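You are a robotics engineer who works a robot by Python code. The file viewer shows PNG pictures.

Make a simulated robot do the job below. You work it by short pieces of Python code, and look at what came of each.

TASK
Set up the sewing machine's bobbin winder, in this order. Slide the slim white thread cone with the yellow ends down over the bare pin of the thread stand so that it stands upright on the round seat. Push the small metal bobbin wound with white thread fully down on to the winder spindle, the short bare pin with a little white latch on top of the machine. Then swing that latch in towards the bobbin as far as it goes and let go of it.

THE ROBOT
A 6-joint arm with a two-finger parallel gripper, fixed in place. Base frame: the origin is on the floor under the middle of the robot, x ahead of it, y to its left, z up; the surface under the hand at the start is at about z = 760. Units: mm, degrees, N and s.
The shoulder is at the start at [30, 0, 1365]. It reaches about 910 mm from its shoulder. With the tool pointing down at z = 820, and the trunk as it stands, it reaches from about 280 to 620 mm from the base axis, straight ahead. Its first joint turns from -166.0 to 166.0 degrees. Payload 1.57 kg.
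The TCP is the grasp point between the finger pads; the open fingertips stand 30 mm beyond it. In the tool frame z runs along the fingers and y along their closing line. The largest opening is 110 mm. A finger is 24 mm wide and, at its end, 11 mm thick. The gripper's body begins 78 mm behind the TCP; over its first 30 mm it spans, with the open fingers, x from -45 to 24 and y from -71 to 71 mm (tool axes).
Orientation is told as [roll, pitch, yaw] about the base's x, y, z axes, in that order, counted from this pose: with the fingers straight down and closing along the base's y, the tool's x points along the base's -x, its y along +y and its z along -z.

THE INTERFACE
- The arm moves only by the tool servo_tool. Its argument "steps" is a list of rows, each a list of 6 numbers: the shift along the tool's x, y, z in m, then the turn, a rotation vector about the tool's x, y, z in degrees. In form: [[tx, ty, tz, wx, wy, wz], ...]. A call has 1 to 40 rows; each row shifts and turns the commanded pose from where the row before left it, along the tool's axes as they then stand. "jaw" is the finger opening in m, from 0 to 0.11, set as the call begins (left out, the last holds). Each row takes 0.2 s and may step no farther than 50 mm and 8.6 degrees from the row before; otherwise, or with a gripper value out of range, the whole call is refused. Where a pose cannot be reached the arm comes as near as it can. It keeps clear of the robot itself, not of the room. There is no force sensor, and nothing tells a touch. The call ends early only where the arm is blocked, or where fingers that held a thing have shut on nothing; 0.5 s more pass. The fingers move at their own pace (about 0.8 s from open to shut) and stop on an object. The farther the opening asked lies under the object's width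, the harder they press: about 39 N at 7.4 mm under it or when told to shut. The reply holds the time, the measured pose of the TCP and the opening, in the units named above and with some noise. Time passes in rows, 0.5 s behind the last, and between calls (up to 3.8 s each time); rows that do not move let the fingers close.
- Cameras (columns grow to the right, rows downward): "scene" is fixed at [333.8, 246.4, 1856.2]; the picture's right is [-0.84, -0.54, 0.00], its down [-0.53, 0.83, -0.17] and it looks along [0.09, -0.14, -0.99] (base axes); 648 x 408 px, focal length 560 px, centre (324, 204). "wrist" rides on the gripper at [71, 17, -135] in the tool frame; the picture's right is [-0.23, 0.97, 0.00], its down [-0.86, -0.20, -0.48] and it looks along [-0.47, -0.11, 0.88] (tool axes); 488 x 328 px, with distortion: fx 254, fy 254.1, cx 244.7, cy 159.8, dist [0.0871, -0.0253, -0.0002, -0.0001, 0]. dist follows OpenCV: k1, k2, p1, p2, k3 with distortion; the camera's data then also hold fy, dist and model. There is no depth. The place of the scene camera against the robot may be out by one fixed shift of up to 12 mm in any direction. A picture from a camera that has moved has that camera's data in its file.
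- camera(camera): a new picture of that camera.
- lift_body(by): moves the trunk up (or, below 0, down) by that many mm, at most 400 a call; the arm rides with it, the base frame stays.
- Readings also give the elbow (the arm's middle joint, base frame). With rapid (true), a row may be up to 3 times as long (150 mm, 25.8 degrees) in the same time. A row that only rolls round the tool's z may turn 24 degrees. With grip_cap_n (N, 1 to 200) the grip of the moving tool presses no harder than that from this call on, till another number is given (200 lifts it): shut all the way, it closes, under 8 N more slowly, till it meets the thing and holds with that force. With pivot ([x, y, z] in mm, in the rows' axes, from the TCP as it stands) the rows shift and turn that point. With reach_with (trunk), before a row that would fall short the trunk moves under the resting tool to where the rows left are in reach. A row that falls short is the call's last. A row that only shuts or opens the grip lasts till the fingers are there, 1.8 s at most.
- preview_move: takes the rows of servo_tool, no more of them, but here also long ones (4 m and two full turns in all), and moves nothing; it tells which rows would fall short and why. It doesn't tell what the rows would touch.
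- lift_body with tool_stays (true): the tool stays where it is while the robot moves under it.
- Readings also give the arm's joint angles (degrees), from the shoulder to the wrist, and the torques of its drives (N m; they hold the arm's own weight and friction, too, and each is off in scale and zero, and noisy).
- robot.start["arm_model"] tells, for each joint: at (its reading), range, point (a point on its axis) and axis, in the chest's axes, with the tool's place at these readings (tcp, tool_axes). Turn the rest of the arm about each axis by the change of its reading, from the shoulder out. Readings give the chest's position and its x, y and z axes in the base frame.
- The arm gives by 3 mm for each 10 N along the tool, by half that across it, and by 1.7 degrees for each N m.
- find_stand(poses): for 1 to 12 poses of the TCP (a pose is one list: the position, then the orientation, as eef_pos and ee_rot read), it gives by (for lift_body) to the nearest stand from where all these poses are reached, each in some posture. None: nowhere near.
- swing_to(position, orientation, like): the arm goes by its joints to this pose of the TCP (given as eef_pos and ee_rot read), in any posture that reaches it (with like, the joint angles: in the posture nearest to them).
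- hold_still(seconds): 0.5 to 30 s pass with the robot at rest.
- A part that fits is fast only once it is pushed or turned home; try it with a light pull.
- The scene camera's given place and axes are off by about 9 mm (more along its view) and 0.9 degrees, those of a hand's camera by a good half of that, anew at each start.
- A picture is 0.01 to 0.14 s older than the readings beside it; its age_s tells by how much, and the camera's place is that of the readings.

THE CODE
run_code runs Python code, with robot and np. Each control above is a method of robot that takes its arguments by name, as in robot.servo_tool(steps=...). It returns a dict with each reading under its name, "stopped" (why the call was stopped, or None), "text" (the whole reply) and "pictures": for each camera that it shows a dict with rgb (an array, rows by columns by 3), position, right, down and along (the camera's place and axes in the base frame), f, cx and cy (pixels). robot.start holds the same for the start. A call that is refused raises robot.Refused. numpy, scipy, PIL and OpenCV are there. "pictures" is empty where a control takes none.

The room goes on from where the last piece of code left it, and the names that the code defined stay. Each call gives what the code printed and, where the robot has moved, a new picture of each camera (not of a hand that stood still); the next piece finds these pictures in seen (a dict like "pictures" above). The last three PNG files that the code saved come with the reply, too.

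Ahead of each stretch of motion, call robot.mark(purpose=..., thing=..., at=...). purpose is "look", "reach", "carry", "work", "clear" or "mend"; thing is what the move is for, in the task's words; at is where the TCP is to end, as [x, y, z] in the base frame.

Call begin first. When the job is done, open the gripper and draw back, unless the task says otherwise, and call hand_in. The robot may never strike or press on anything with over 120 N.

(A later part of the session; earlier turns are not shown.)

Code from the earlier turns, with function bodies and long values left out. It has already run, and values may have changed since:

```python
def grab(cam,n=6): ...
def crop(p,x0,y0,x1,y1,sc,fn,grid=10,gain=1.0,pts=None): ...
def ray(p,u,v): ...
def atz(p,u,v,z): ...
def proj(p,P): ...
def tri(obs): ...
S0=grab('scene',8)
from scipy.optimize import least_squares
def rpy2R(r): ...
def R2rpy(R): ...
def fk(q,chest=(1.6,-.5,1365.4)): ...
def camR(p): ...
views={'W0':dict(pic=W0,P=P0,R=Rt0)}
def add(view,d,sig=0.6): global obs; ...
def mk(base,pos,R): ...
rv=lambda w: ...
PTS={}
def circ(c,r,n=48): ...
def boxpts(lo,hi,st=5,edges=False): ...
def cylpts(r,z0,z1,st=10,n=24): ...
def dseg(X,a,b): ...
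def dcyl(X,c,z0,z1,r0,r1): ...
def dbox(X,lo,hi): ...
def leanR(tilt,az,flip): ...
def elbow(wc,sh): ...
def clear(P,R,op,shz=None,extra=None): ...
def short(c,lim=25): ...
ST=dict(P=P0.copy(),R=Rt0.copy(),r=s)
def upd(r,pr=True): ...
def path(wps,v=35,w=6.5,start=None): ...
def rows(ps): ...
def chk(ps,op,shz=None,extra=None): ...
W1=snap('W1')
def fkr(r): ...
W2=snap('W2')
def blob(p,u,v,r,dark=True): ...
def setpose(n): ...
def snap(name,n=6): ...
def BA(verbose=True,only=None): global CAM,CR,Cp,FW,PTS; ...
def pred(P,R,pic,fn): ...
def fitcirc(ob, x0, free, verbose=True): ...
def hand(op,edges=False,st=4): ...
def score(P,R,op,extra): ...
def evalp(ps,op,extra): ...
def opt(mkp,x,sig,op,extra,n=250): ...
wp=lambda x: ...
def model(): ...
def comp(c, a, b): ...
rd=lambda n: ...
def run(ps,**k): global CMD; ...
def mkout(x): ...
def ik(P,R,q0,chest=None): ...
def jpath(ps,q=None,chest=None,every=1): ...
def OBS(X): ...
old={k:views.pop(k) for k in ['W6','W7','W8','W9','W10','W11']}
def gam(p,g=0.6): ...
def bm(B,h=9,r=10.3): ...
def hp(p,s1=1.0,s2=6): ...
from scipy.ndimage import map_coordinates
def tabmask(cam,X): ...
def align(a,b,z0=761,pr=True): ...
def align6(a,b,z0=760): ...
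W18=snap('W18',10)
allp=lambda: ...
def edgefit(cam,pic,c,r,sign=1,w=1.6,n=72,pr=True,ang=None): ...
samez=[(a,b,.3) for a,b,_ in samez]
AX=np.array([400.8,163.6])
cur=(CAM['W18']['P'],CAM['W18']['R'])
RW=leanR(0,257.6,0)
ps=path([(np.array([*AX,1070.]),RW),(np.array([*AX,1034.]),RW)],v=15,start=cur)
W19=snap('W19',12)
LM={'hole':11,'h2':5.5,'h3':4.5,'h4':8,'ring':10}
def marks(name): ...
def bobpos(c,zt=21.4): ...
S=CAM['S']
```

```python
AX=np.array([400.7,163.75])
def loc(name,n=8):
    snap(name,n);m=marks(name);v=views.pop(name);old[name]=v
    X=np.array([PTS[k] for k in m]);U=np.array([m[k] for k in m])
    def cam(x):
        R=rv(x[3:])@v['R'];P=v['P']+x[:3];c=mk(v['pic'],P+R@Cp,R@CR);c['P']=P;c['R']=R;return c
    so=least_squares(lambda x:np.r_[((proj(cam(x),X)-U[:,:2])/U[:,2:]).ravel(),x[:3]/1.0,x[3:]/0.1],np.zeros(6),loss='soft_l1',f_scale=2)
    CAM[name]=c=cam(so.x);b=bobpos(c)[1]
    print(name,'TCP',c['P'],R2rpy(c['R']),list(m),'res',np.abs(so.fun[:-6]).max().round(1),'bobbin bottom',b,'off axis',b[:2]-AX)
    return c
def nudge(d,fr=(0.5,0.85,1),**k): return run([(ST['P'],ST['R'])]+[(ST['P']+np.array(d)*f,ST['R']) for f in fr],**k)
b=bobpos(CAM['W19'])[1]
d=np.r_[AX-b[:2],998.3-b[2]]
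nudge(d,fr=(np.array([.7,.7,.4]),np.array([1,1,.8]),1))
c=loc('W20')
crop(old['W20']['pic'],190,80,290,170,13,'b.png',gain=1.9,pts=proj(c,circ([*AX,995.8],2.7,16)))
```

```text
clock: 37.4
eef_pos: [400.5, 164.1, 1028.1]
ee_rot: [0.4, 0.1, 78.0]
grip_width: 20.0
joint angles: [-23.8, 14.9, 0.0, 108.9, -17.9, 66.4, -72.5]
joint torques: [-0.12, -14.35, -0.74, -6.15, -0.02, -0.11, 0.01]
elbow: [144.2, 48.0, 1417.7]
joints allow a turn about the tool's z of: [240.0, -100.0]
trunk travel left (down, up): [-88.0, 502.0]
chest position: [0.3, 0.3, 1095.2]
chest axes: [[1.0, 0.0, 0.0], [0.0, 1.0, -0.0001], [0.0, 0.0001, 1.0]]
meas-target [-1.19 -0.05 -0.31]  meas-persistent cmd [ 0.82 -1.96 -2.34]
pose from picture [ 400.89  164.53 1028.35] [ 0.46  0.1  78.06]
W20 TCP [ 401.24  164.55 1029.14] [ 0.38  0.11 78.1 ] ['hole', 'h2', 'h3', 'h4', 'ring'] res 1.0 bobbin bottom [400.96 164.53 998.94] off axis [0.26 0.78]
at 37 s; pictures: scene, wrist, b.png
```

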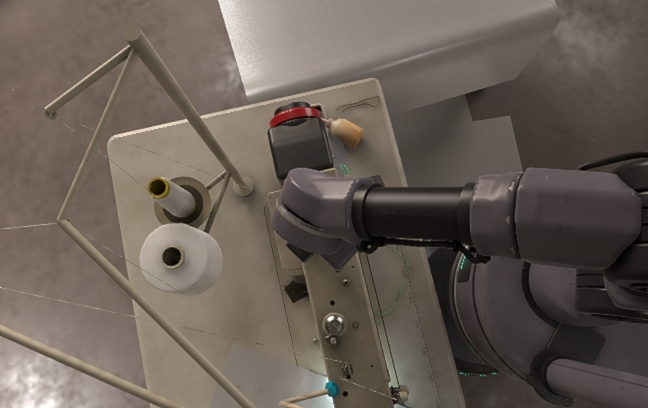

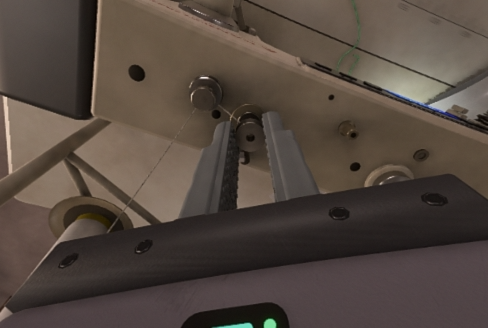

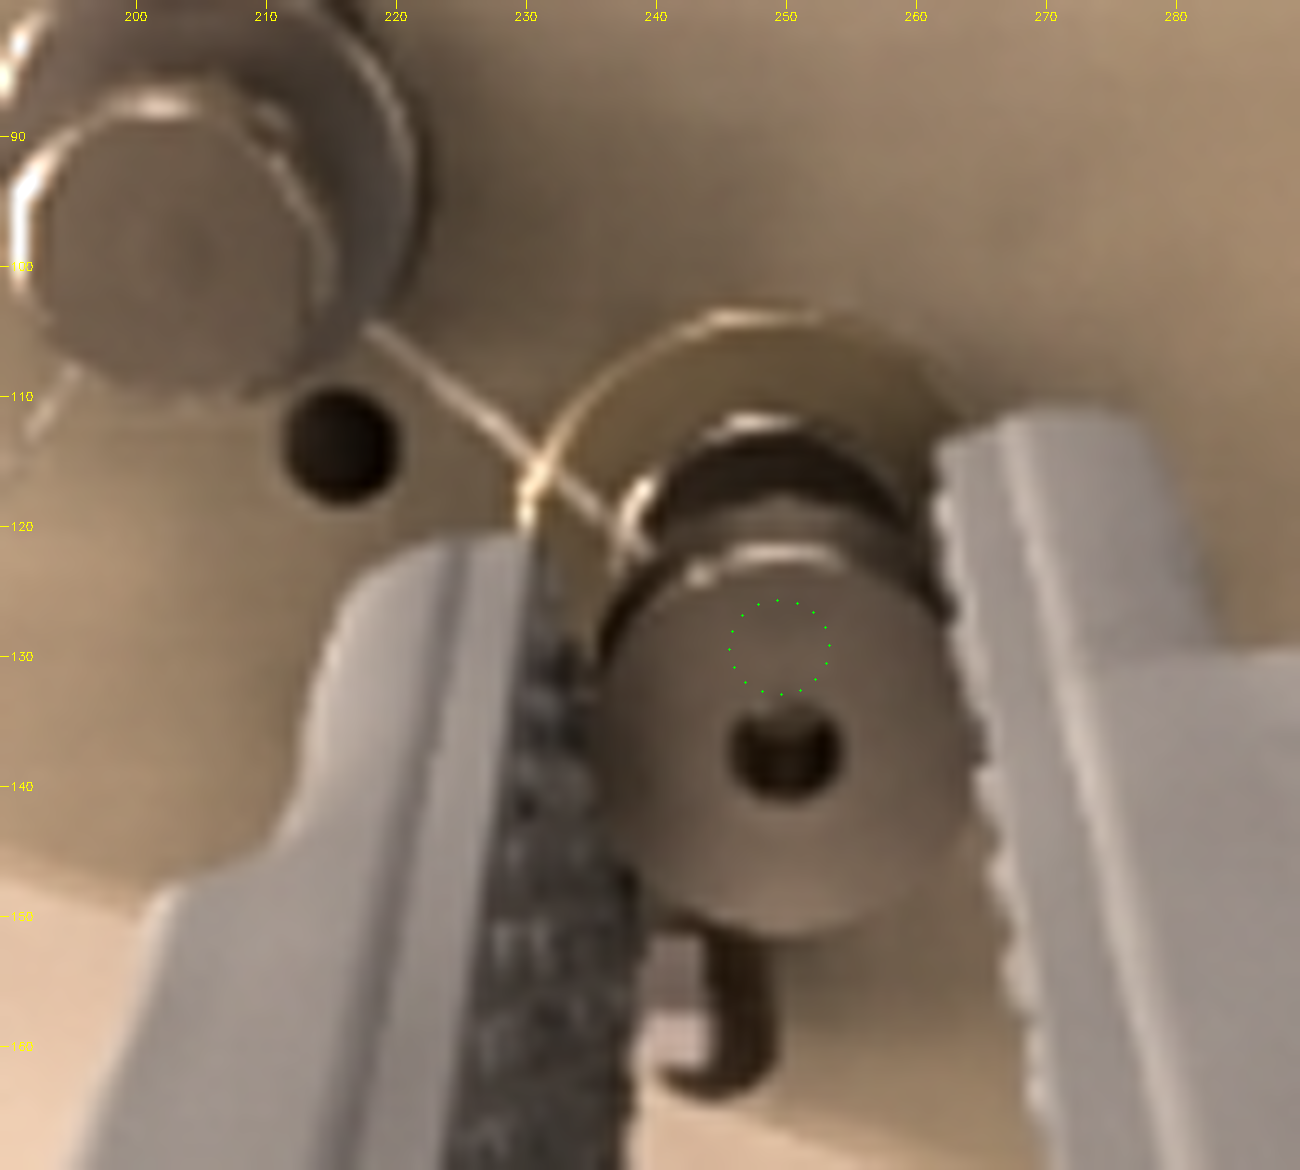

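```python
robot.mark(purpose='work',thing='small metal bobbin on to the winder spindle',at=[400.7,163.8,1014])
nudge([-0.25,-0.75,-6.5],fr=(np.array([1,1,.1]),np.array([1,1,.3]),np.array([1,1,.65]),1))
c=loc('W21')
crop(old['W21']['pic'],190,80,290,170,13,'b.png',gain=1.9,pts=proj(c,circ([*AX,995.8],2.7,16)))
```

```text
clock: 38.7
eef_pos: [400.9, 162.8, 1021.8]
ee_rot: [0.5, 0.1, 77.9]
grip_width: 19.6
joint angles: [-23.5, 15.3, 0.0, 109.7, -17.3, 64.9, -72.3]
joint torques: [-0.84, -14.98, -0.67, -6.65, -0.12, -0.05, 0.0]
elbow: [146.1, 48.5, 1418.3]
joints allow a turn about the tool's z of: [240.0, -100.0]
trunk travel left (down, up): [-88.0, 502.0]
chest position: [0.4, 0.3, 1095.1]
chest axes: [[1.0, 0.0, -0.0001], [0.0, 1.0, -0.0001], [0.0001, 0.0001, 1.0]]
meas-target [ 0.65 -0.55  0.2 ]  meas-persistent cmd [ 1.48 -2.52 -2.14]
pose from picture [ 400.83  162.98 1020.86] [ 0.45  0.01 77.97]
W21 TCP [ 401.25  163.06 1021.89] [ 0.44  0.06 78.05] ['hole', 'h2', 'h3', 'h4', 'ring'] res 1.2 bobbin bottom [400.95 163.08 991.69] off axis [ 0.25 -0.67]
at 39 s; pictures: scene, wrist, b.png
```

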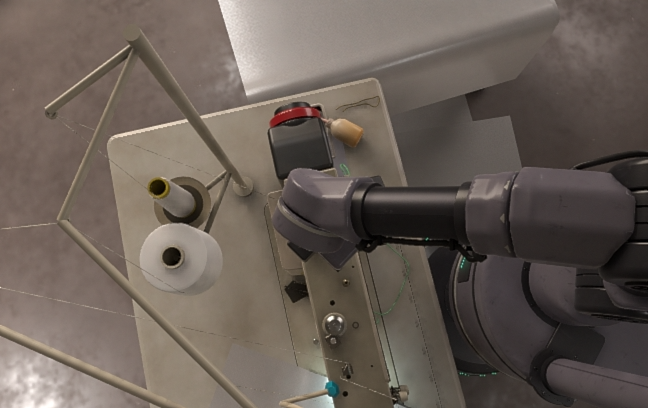

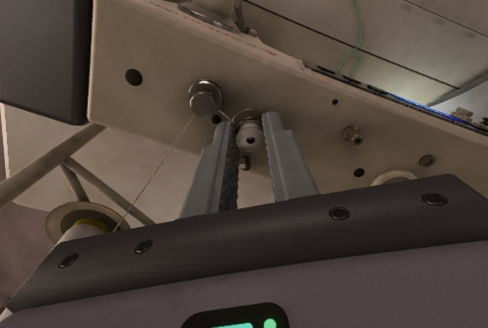

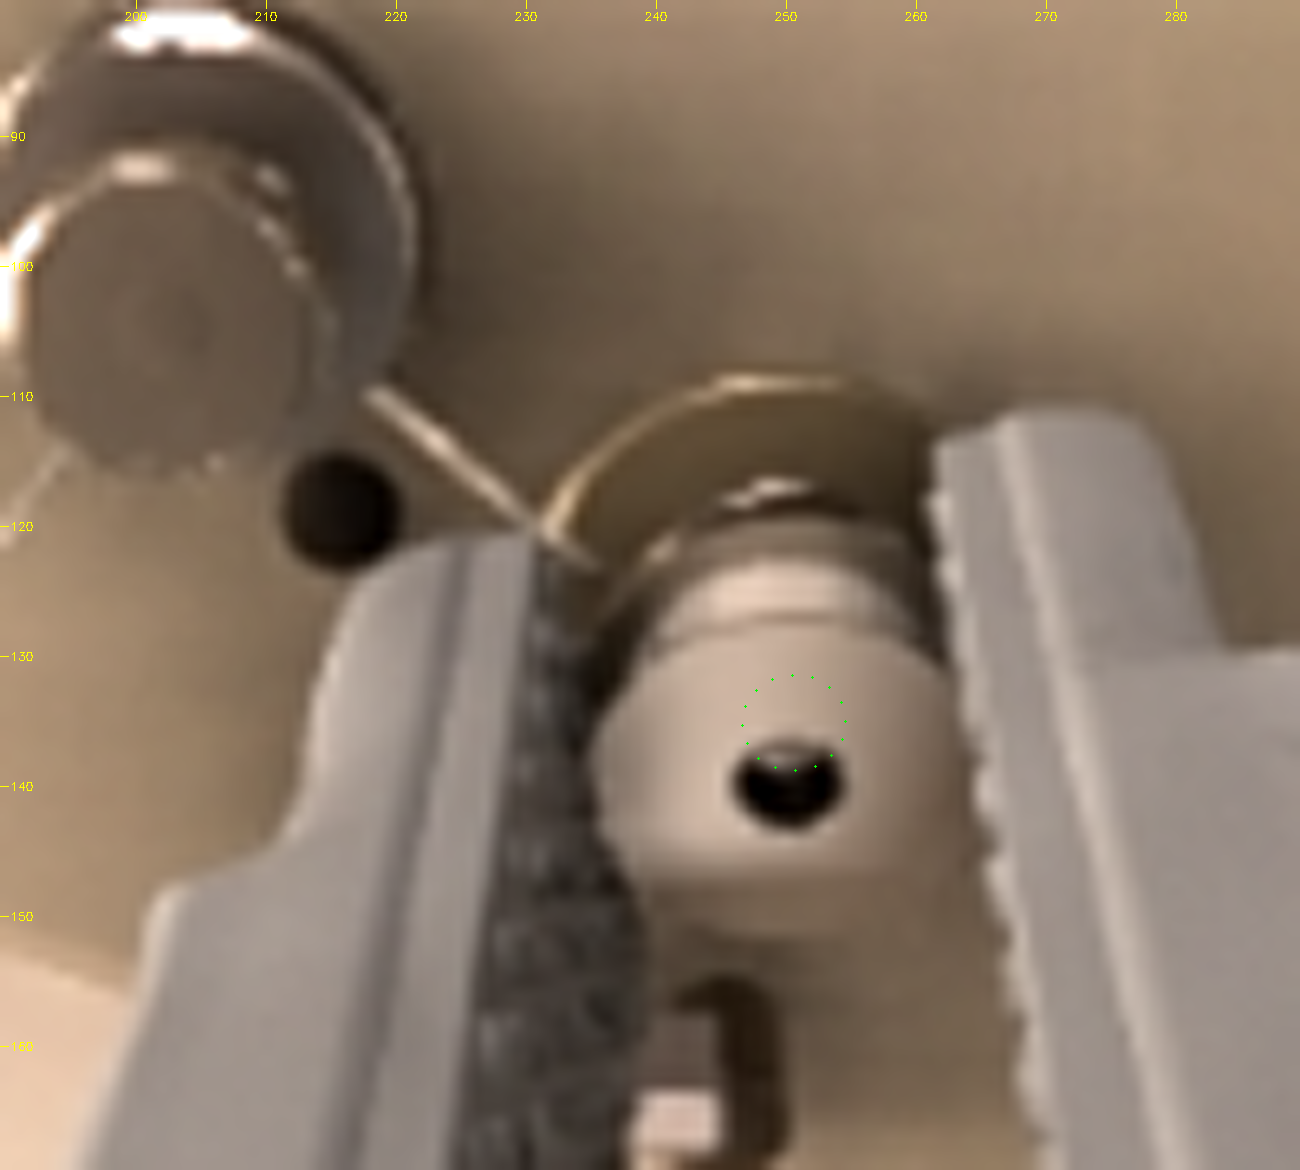

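```python
crop(old['W21']['pic'],230,110,272,156,22,'a.png',gain=1.9,grid=5)
nudge([-0.2,0.45,-3],fr=(np.array([1,1,.15]),np.array([1,1,.55]),1))
LM.pop('h2',None)
c=loc('W22')
crop(old['W22']['pic'],230,110,272,156,22,'b.png',gain=1.9,grid=5,pts=proj(c,circ([*AX,995.8],2.7,16)))
```

```text
clock: 39.7
eef_pos: [400.1, 162.1, 1020.7]
ee_rot: [0.4, 0.1, 78.0]
grip_width: 19.4
joint angles: [-23.6, 15.5, 0.0, 109.9, -17.1, 64.4, -72.1]
joint torques: [-0.5, -12.52, -0.63, -5.82, 0.03, -0.19, 0.02]
elbow: [148.1, 52.1, 1415.3]
joints allow a turn about the tool's z of: [240.0, -100.0]
trunk travel left (down, up): [-88.0, 502.0]
chest position: [0.1, 0.1, 1095.2]
chest axes: [[1.0, 0.0, 0.0002], [0.0, 1.0, 0.0001], [-0.0002, -0.0001, 1.0]]
meas-target [-0.6  -1.15  1.9 ]  meas-persistent cmd [ 0.87 -3.68 -0.24]
pose from picture [ 399.5   162.98 1020.95] [ 0.42  0.03 78.07]
W22 TCP [ 400.97  163.13 1019.94] [ 0.35  0.09 78.09] ['hole', 'h3', 'h4', 'ring'] res 1.0 bobbin bottom [400.71 163.11 989.74] off axis [ 0.01 -0.64]
at 40 s; pictures: scene, wrist, a.png, b.png
```

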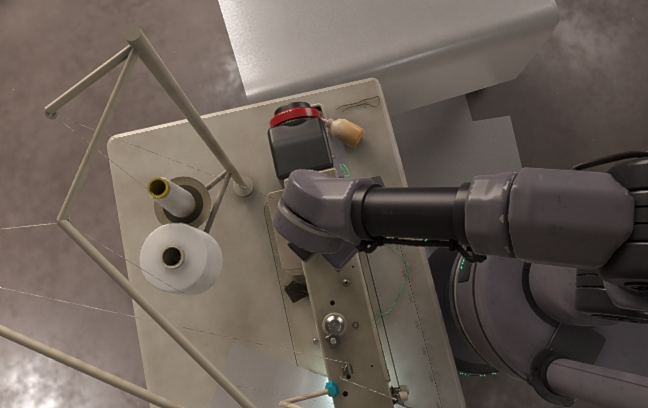

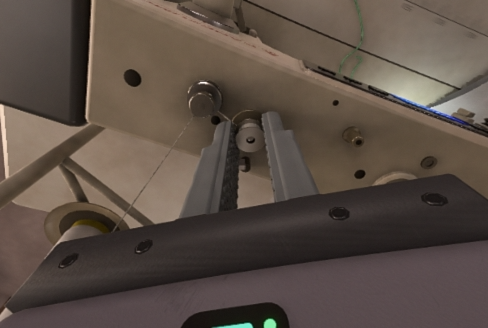

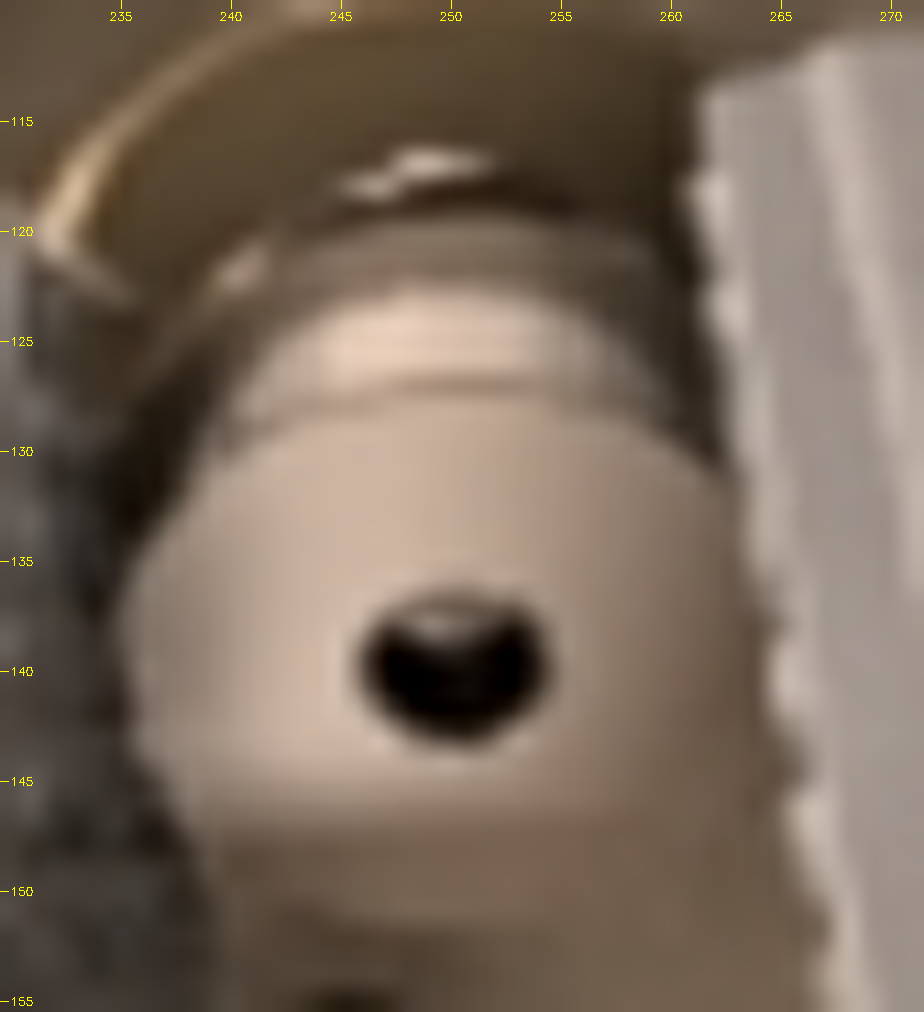

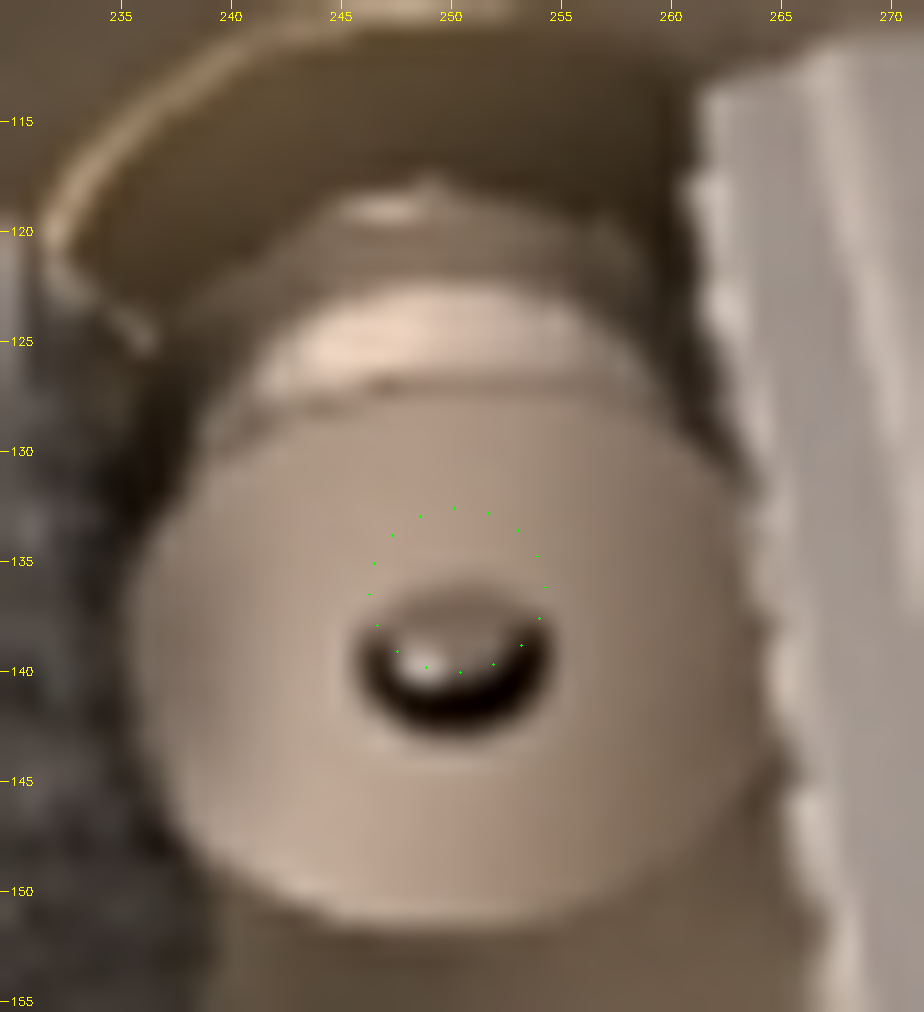

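```python
nudge([0,0.4,-5],fr=(np.array([1,1,.25]),np.array([1,1,.5]),np.array([1,1,.75]),1))
c=loc('W23')
crop(old['W23']['pic'],230,110,272,156,22,'b.png',gain=1.9,grid=5,pts=proj(c,circ([*AX,995.8],2.7,16)))
```

```text
clock: 40.9
eef_pos: [400.8, 163.6, 1016.3]
ee_rot: [0.3, 0.0, 77.9]
grip_width: 18.9
joint angles: [-23.7, 15.7, 0.0, 110.2, -17.1, 63.7, -71.5]
joint torques: [-1.65, -12.23, -0.69, -4.9, 0.61, 0.21, -0.03]
elbow: [149.2, 53.1, 1414.9]
joints allow a turn about the tool's z of: [240.0, -100.0]
trunk travel left (down, up): [-88.0, 502.0]
chest position: [0.2, -0.2, 1095.2]
chest axes: [[1.0, 0.0, 0.0001], [0.0, 1.0, 0.0004], [-0.0001, -0.0004, 1.0]]
meas-target [0.7 1.1 0.6]  meas-persistent cmd [ 1.57 -2.58  0.36]
pose from picture [ 400.49  163.74 1016.19] [ 0.22  0.12 78.  ]
W23 TCP [ 400.61  163.39 1016.48] [ 0.2   0.09 78.01] ['hole', 'h3', 'h4', 'ring'] res 1.0 bobbin bottom [400.43 163.36 986.28] off axis [-0.27 -0.39]
at 41 s; pictures: scene, wrist, b.png
```

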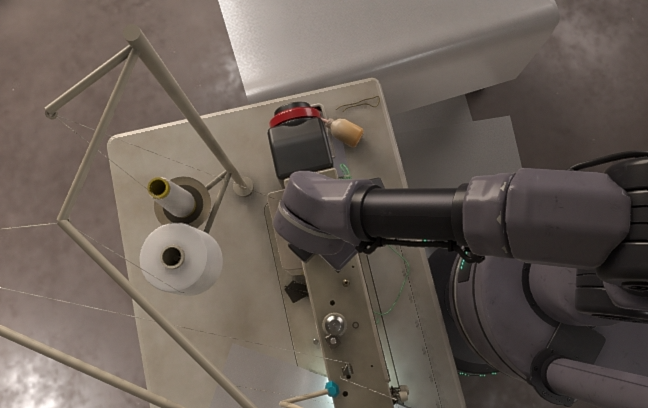

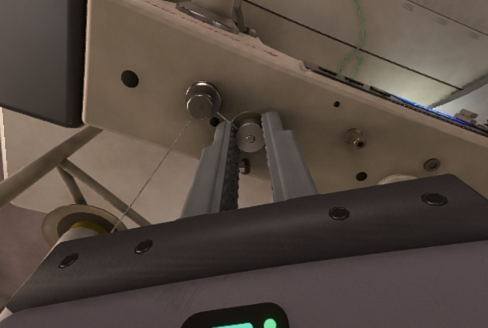

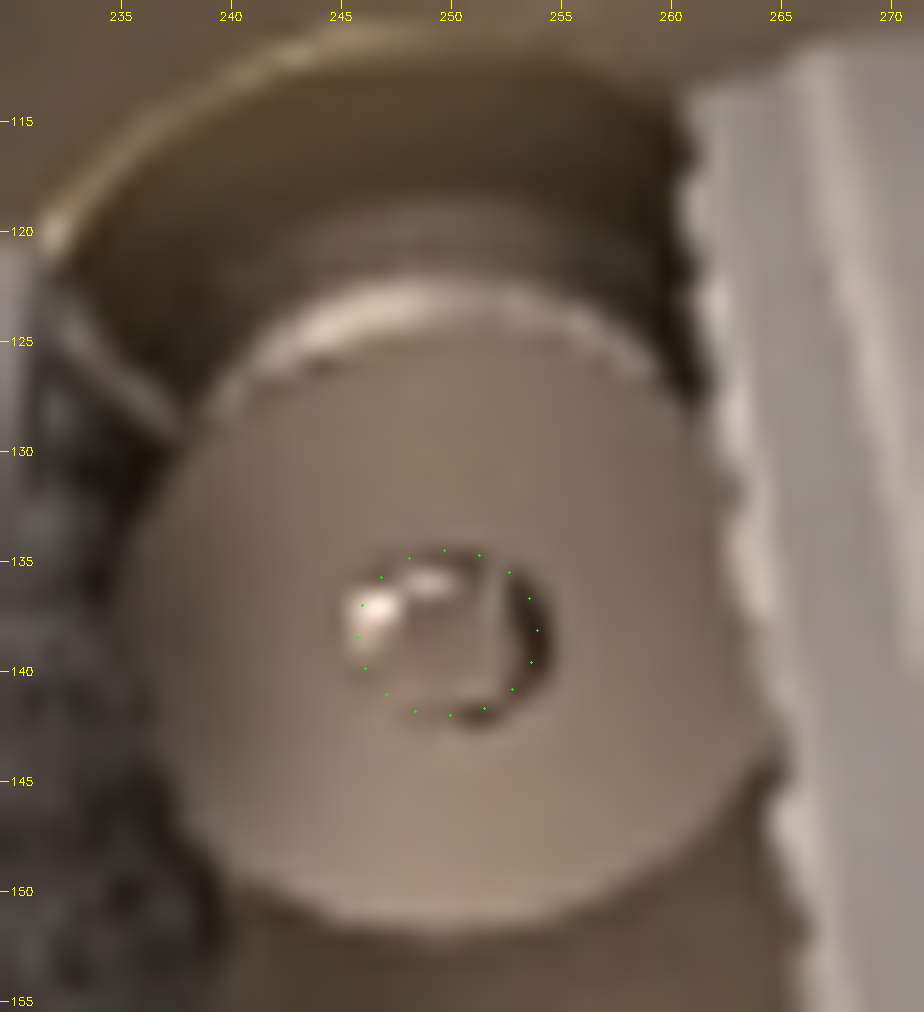

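```python
nudge([0.4,0,-4],fr=(np.array([1,1,.3]),np.array([1,1,.65]),1))
c=loc('W24')
crop(old['W24']['pic'],230,110,272,156,22,'b.png',gain=1.9,grid=5,pts=proj(c,circ([*AX,995.8],2.7,16)))
```

```text
clock: 41.9
eef_pos: [400.2, 162.2, 1015.2]
ee_rot: [0.4, 0.0, 78.1]
grip_width: 19.0
joint angles: [-23.6, 16.0, 0.0, 110.2, -16.8, 63.4, -71.6]
joint torques: [-1.43, -9.54, -0.71, -3.87, 0.14, -0.72, -0.01]
elbow: [148.7, 49.5, 1414.2]
joints allow a turn about the tool's z of: [240.0, -100.0]
trunk travel left (down, up): [-88.0, 502.0]
chest position: [-1.1, -0.4, 1094.5]
chest axes: [[1.0, 0.0, 0.0008], [0.0, 1.0, 0.0005], [-0.0008, -0.0005, 1.0]]
meas-target [-1.  -1.4  2.9]  meas-persistent cmd [ 0.57 -3.98  3.26]
pose from picture [ 400.61  162.67 1015.36] [ 0.39  0.02 77.86]
W24 TCP [ 400.74  163.24 1014.75] [ 0.31  0.06 78.  ] ['hole', 'h3', 'h4', 'ring'] res 1.2 bobbin bottom [400.5  163.24 984.55] off axis [-0.2  -0.51]
at 42 s; pictures: scene, wrist, b.png
```

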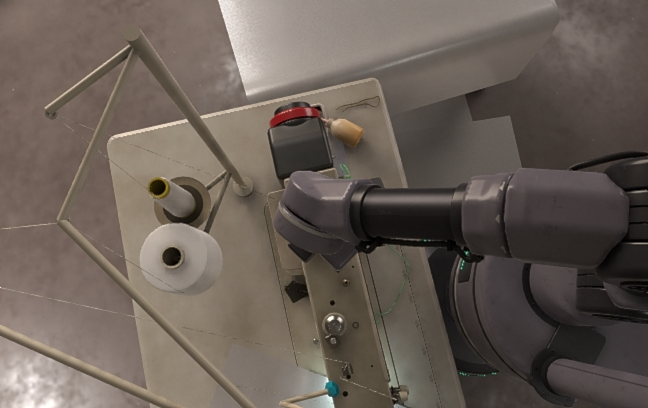

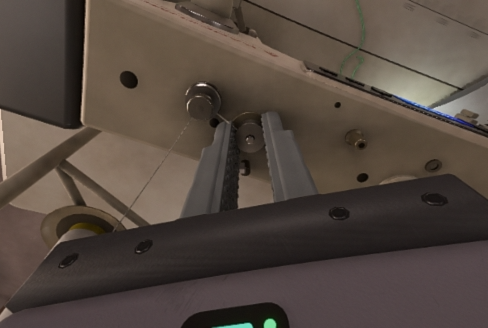

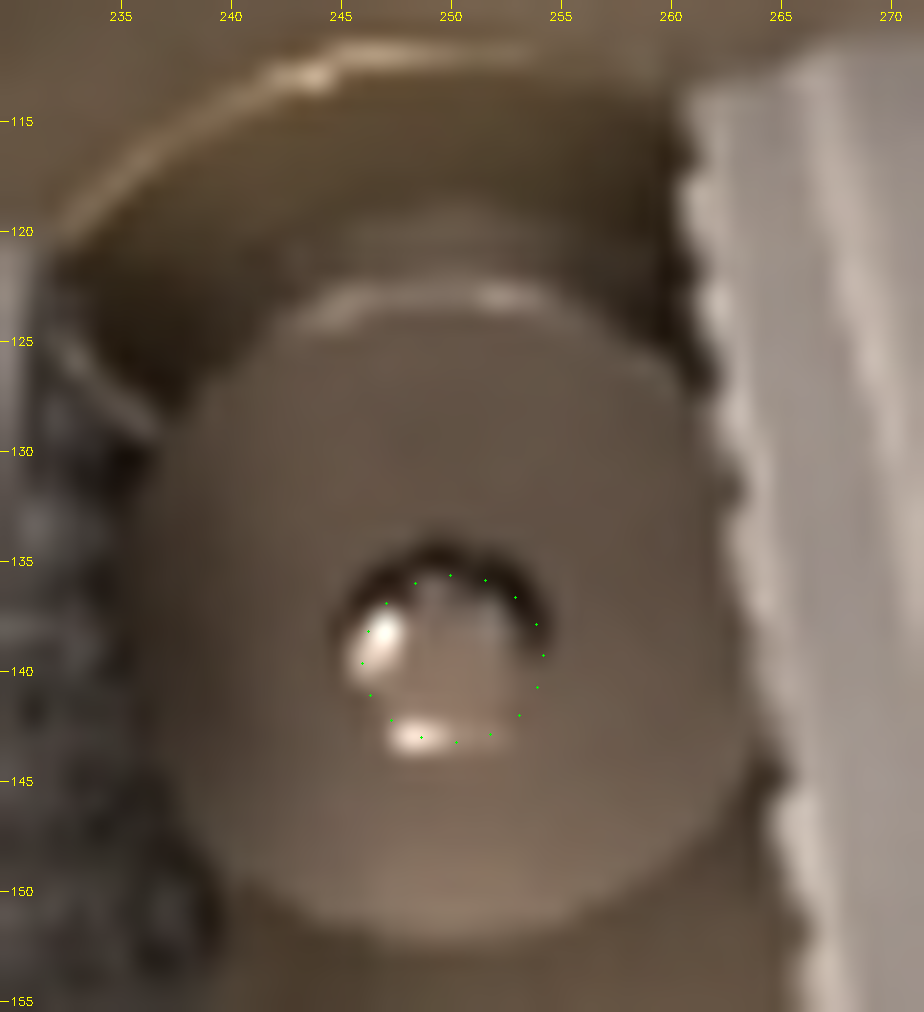

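```python
nudge([0,0,-3.5],fr=(0.5,1))
c=loc('W25')
crop(old['W25']['pic'],230,110,272,156,22,'b.png',gain=1.9,grid=5,pts=proj(c,circ([*AX,995.8],2.7,16)))
```

```text
clock: 42.5
eef_pos: [400.1, 162.2, 1015.1]
ee_rot: [0.0, -0.1, 77.9]
grip_width: 18.7
joint angles: [-23.7, 15.9, 0.0, 110.5, -16.8, 62.8, -71.3]
joint torques: [-0.84, -4.13, -0.64, -0.13, 0.05, -0.12, -0.02]
elbow: [149.2, 50.7, 1412.3]
joints allow a turn about the tool's z of: [240.0, -100.0]
trunk travel left (down, up): [-88.0, 502.0]
chest position: [-1.4, -0.2, 1094.7]
chest axes: [[1.0, 0.0, 0.0012], [0.0, 1.0, 0.0004], [-0.0012, -0.0004, 1.0]]
meas-target [-0.1  0.   3.4]  meas-persistent cmd [ 0.47 -3.98  6.66]
pose from picture [ 400.31  162.09 1014.61] [ 0.   -0.01 77.96]
W25 TCP [ 400.53  163.26 1014.66] [-0.09 -0.   78.02] ['hole', 'h3', 'h4', 'ring'] res 1.4 bobbin bottom [400.5  163.25 984.46] off axis [-0.2 -0.5]
at 43 s; pictures: scene, wrist, b.png
```

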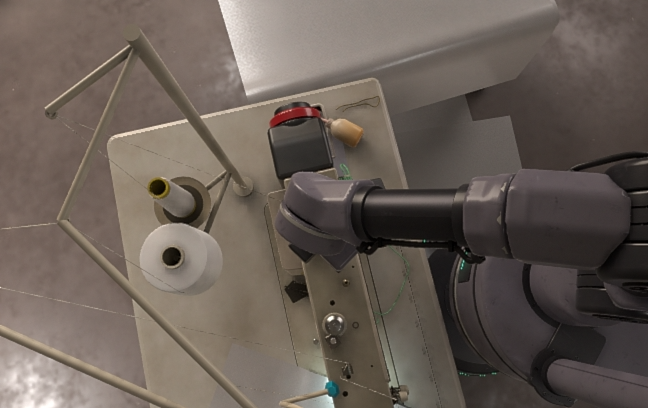

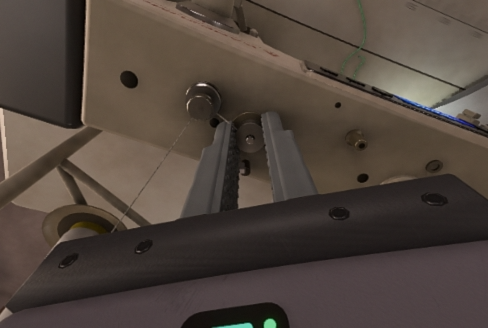

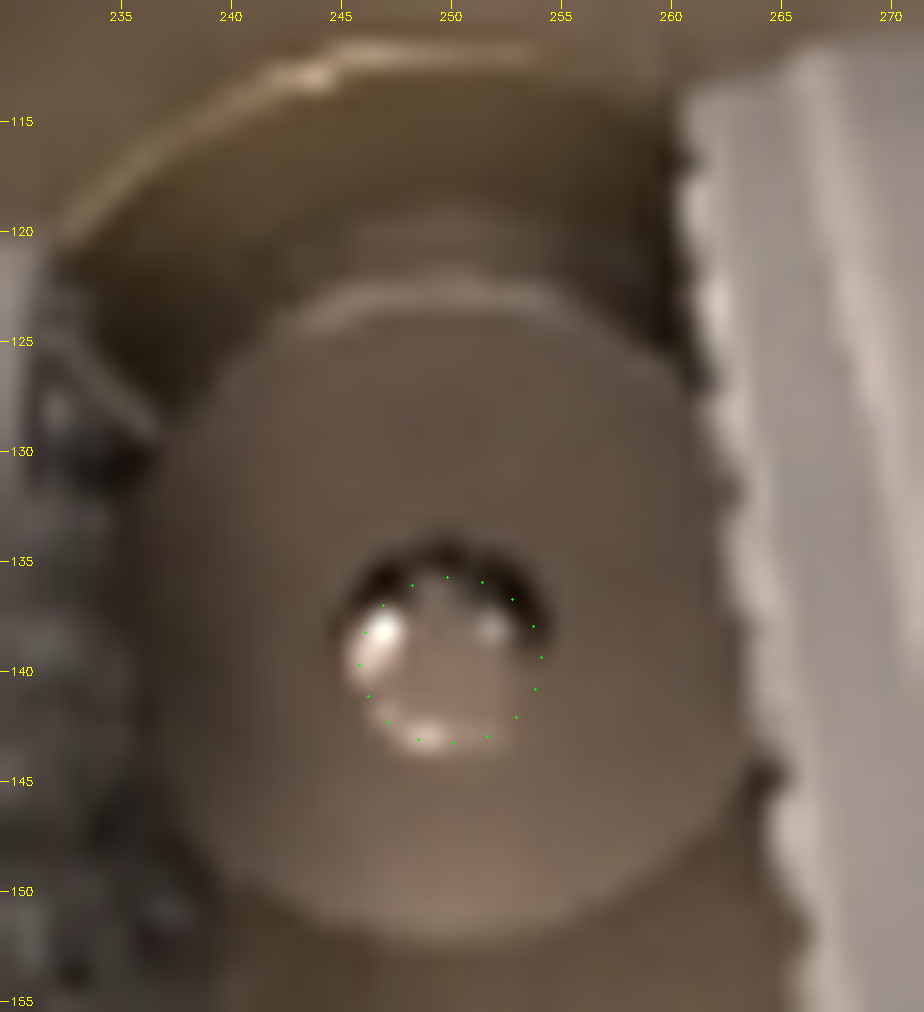

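```python
nudge([0,-0.6,8.0],fr=(0.45,0.85,1))
c=loc('W26')
nudge([0,0,2.8],fr=(0,0,0,0.5,1),jaw=0.0,grip_cap_n=1.5)
c=loc('W27')
crop(old['W26']['pic'],230,110,272,156,22,'a.png',gain=1.9,grid=5,pts=proj(CAM['W26'],np.vstack([circ([*AX,995.8],2.7,16),circ([*AX,993.5],10.3,24)])))
crop(old['W27']['pic'],230,110,272,156,22,'b.png',gain=1.9,grid=5,pts=proj(c,np.vstack([circ([*AX,995.8],2.7,16),circ([*AX,993.5],10.3,24)])))
```

```text
clock: 43.6
eef_pos: [400.7, 162.0, 1016.4]
ee_rot: [0.5, 0.1, 77.9]
grip_width: 18.7
joint angles: [-23.5, 15.8, 0.0, 110.2, -16.9, 63.7, -71.9]
joint torques: [-0.79, -13.91, -0.62, -6.34, -0.09, -0.16, 0.02]
elbow: [144.1, 52.1, 1416.1]
joints allow a turn about the tool's z of: [240.0, -100.0]
trunk travel left (down, up): [-88.0, 502.0]
chest position: [0.5, -0.3, 1095.7]
chest axes: [[1.0, 0.0, 0.0], [0.0, 1.0, 0.0], [0.0, 0.0, 1.0]]
meas-target [ 0.6  0.4 -6.7]  meas-persistent cmd [ 1.02 -3.58 -0.04]
pose from picture [ 400.74  162.68 1015.66] [ 0.42  0.1  77.99]
W26 TCP [ 401.18  162.67 1015.74] [ 0.38  0.14 78.02] ['hole', 'h3', 'h4', 'ring'] res 1.1 bobbin bottom [400.89 162.63 985.54] off axis [ 0.19 -1.12]
clock: 45.1
eef_pos: [400.6, 163.6, 1016.6]
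ee_rot: [0.5, 0.1, 77.9]
grip_width: 19.1
joint angles: [-23.5, 15.7, 0.0, 110.0, -17.1, 64.1, -71.9]
joint torques: [-0.34, -14.9, -0.85, -6.94, -0.07, -0.01, -0.03]
elbow: [148.3, 49.7, 1415.3]
joints allow a turn about the tool's z of: [240.0, -100.0]
trunk travel left (down, up): [-88.0, 502.0]
chest position: [0.5, -0.3, 1095.8]
chest axes: [[1.0, 0.0, 0.0], [0.0, 1.0, 0.0], [0.0, 0.0, 1.0]]
meas-target [-0.1  1.6 -2.6]  meas-persistent cmd [ 0.92 -1.98 -2.64]
pose from picture [ 400.04  161.34 1017.12] [ 0.43  0.13 78.05]
W27 TCP [ 401.22  162.73 1017.81] [ 0.41  0.14 78.02] ['hole', 'h3', 'h4', 'ring'] res 0.9 bobbin bottom [400.92 162.7  987.61] off axis [ 0.22 -1.05]
at 45 s; pictures: scene, wrist, a.png, b.png
```

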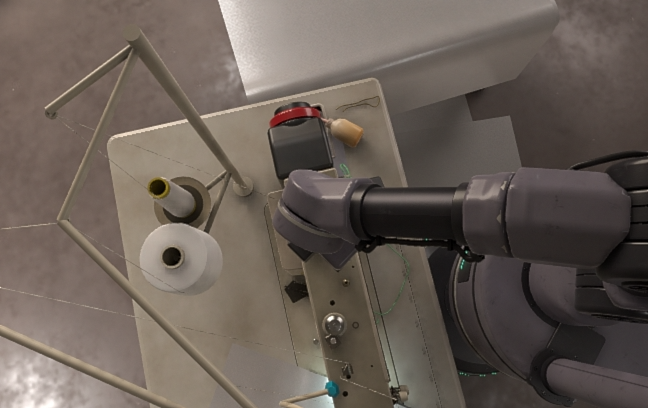

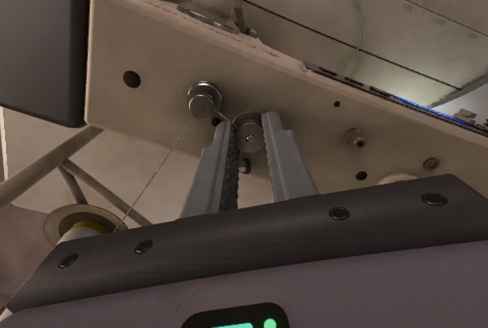

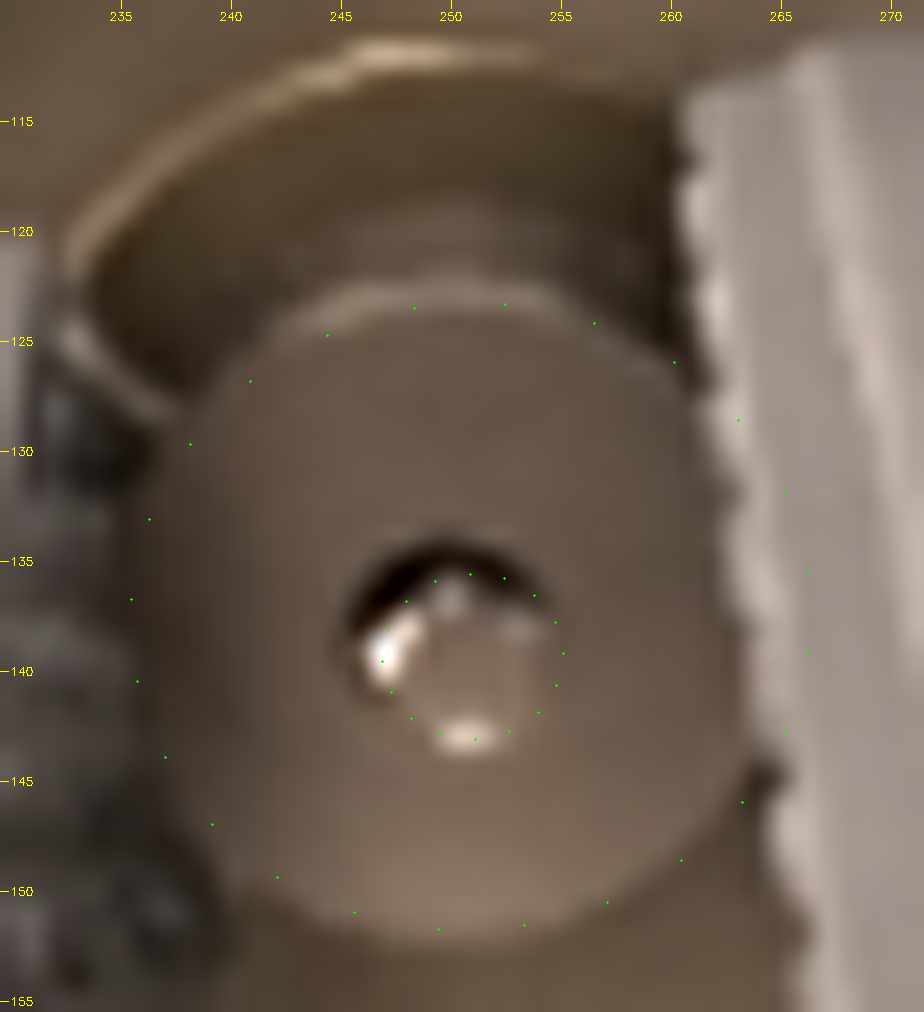

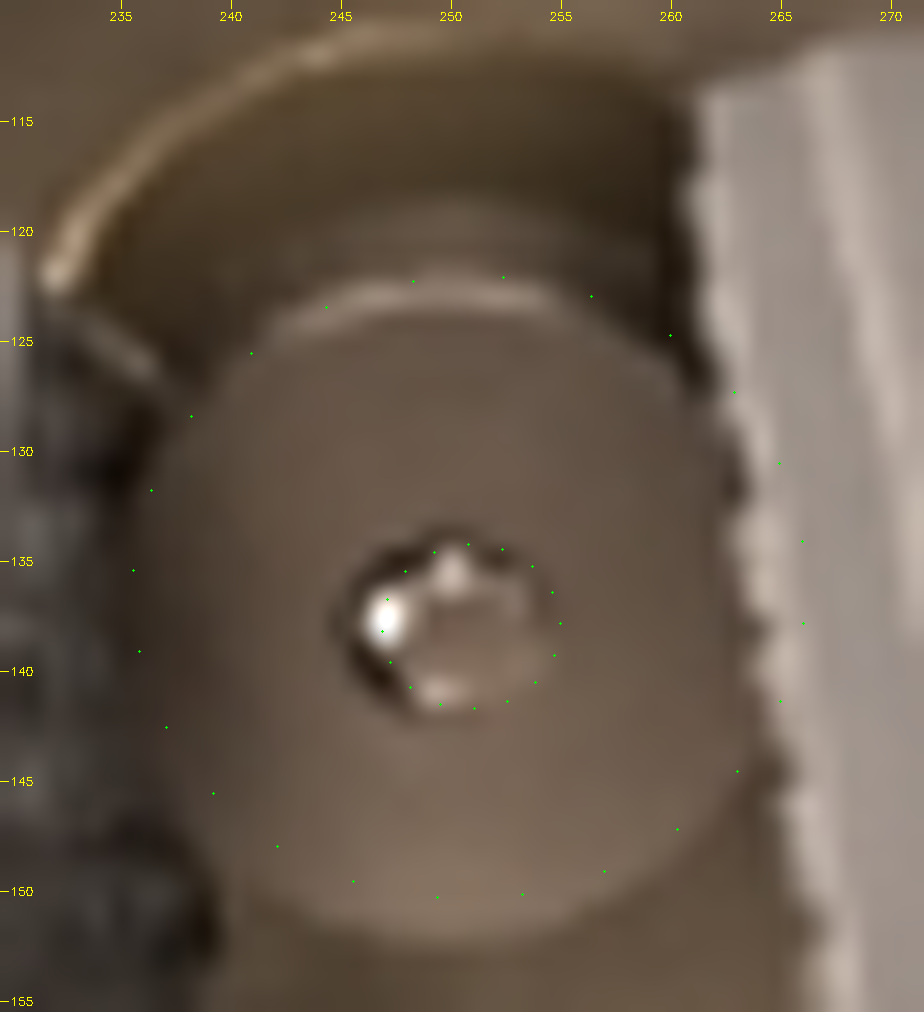

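```python
robot.mark(purpose='mend',thing='small metal bobbin on to the winder spindle',at=[400.8,162.9,1038])
nudge([-0.3,0.1,21],fr=(0,0,np.array([1,1,.12]),np.array([1,1,.3]),np.array([1,1,.55]),np.array([1,1,.85]),1),jaw=0.0,grip_cap_n=32)
LM['h2']=5.5
c=loc('W28',12)
p=old['W28']['pic']
crop(p,230,110,272,156,22,'a.png',gain=1.9,grid=5,pts=proj(CAM['T'],np.vstack([circ([0,0.07,21.4],2.9,16),circ([0,.07,21.4],10.3,24),circ([0,.07,29.6],10.3,24)])))
crop(W19,230,110,272,156,22,'b.png',gain=1.9,grid=5,pts=proj(CAM['T'],np.vstack([circ([0,0.07,21.4],2.9,16),circ([0,.07,21.4],10.3,24),circ([0,.07,29.6],10.3,24)])))
```

```text
clock: 46.7
eef_pos: [400.2, 162.1, 1038.8]
ee_rot: [0.4, 0.1, 77.9]
grip_width: 18.6
joint angles: [-23.6, 14.0, 0.0, 108.3, -18.4, 68.1, -73.1]
joint torques: [-0.84, -13.92, -0.77, -7.19, -0.09, -0.05, -0.04]
elbow: [138.6, 45.6, 1421.5]
joints allow a turn about the tool's z of: [240.0, -100.0]
trunk travel left (down, up): [-88.0, 502.0]
chest position: [0.4, -0.3, 1095.8]
chest axes: [[1.0, 0.0, 0.0001], [0.0, 1.0, 0.0001], [-0.0001, -0.0001, 1.0]]
meas-target [-0.1 -1.6  1.2]  meas-persistent cmd [ 0.86 -3.56 -1.44]
pose from picture [ 399.66  161.94 1038.31] [ 0.36  0.07 77.85]
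W28 TCP [ 400.72  162.97 1037.95] [ 0.31  0.09 77.98] ['hole', 'h3', 'h4', 'ring', 'h2'] res 0.7 bobbin bottom [ 400.48  162.96 1007.75] off axis [-0.22 -0.79]
at 47 s; pictures: scene, wrist, a.png, b.png
```

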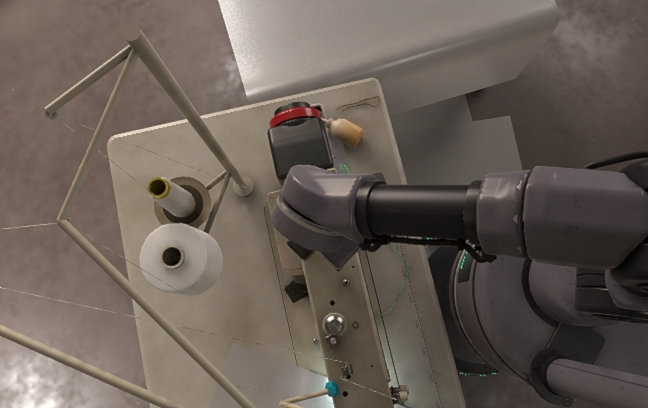

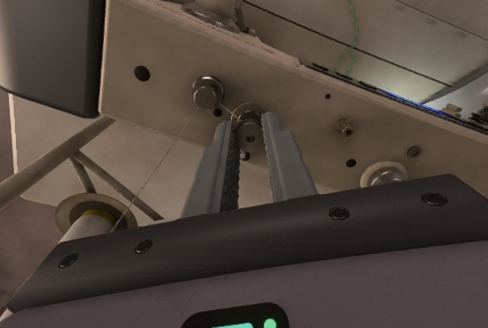

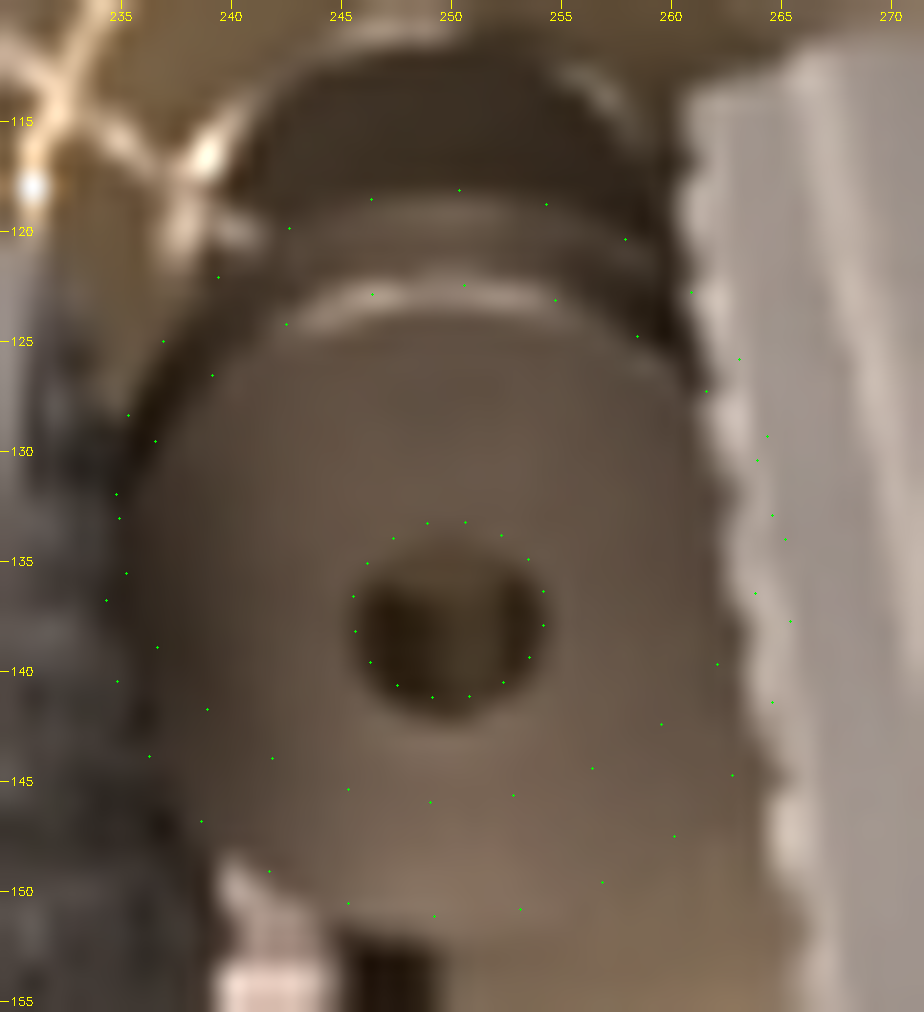

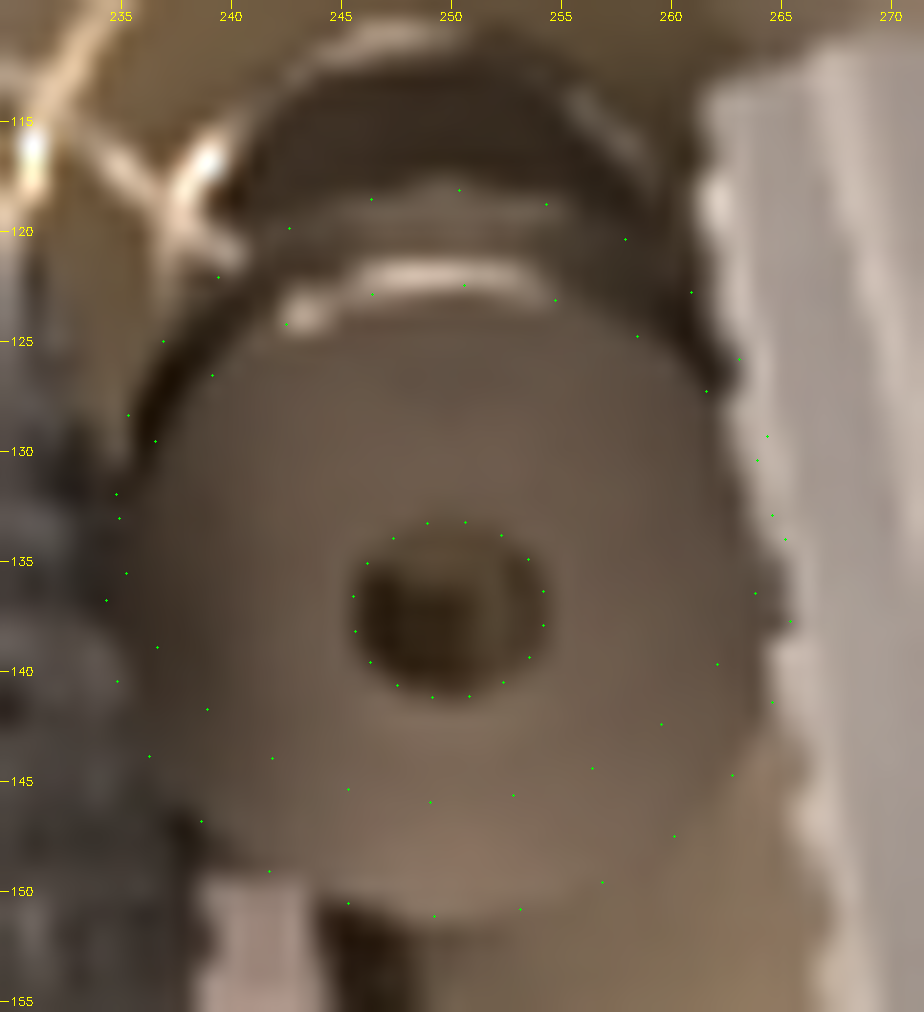

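```python
robot.mark(purpose='work',thing='small metal bobbin on to the winder spindle',at=[400.8,163.0,1014.5])
nudge([0,0,-10.5],fr=(.35,.7,.92,1))
c=loc('W29',10)
crop(old['W29']['pic'],230,110,272,156,22,'a.png',gain=1.9,grid=5,pts=proj(c,circ([*AX,995.8],2.7,16)))
```

```text
clock: 47.7
eef_pos: [401.4, 162.1, 1027.6]
ee_rot: [0.5, 0.1, 77.9]
grip_width: 18.6
joint angles: [-23.4, 14.8, 0.0, 109.2, -17.7, 66.1, -72.7]
joint torques: [-0.59, -14.1, -0.72, -7.03, -0.07, -0.04, 0.05]
elbow: [141.1, 51.9, 1417.4]
joints allow a turn about the tool's z of: [240.0, -100.0]
trunk travel left (down, up): [-88.0, 502.0]
chest position: [0.6, -0.3, 1095.8]
chest axes: [[1.0, 0.0, -0.0001], [0.0, 1.0, 0.0], [0.0001, 0.0, 1.0]]
meas-target [ 1.2  0.  -0.7]  meas-persistent cmd [ 2.06 -3.57 -2.14]
pose from picture [ 401.14  161.77 1028.11] [ 0.43  0.06 77.99]
W29 TCP [ 401.26  162.13 1027.7 ] [ 0.4   0.11 78.01] ['hole', 'h3', 'h4', 'ring', 'h2'] res 1.1 bobbin bottom [400.97 162.12 997.5 ] off axis [ 0.27 -1.63]
at 48 s; pictures: scene, wrist, a.png
```

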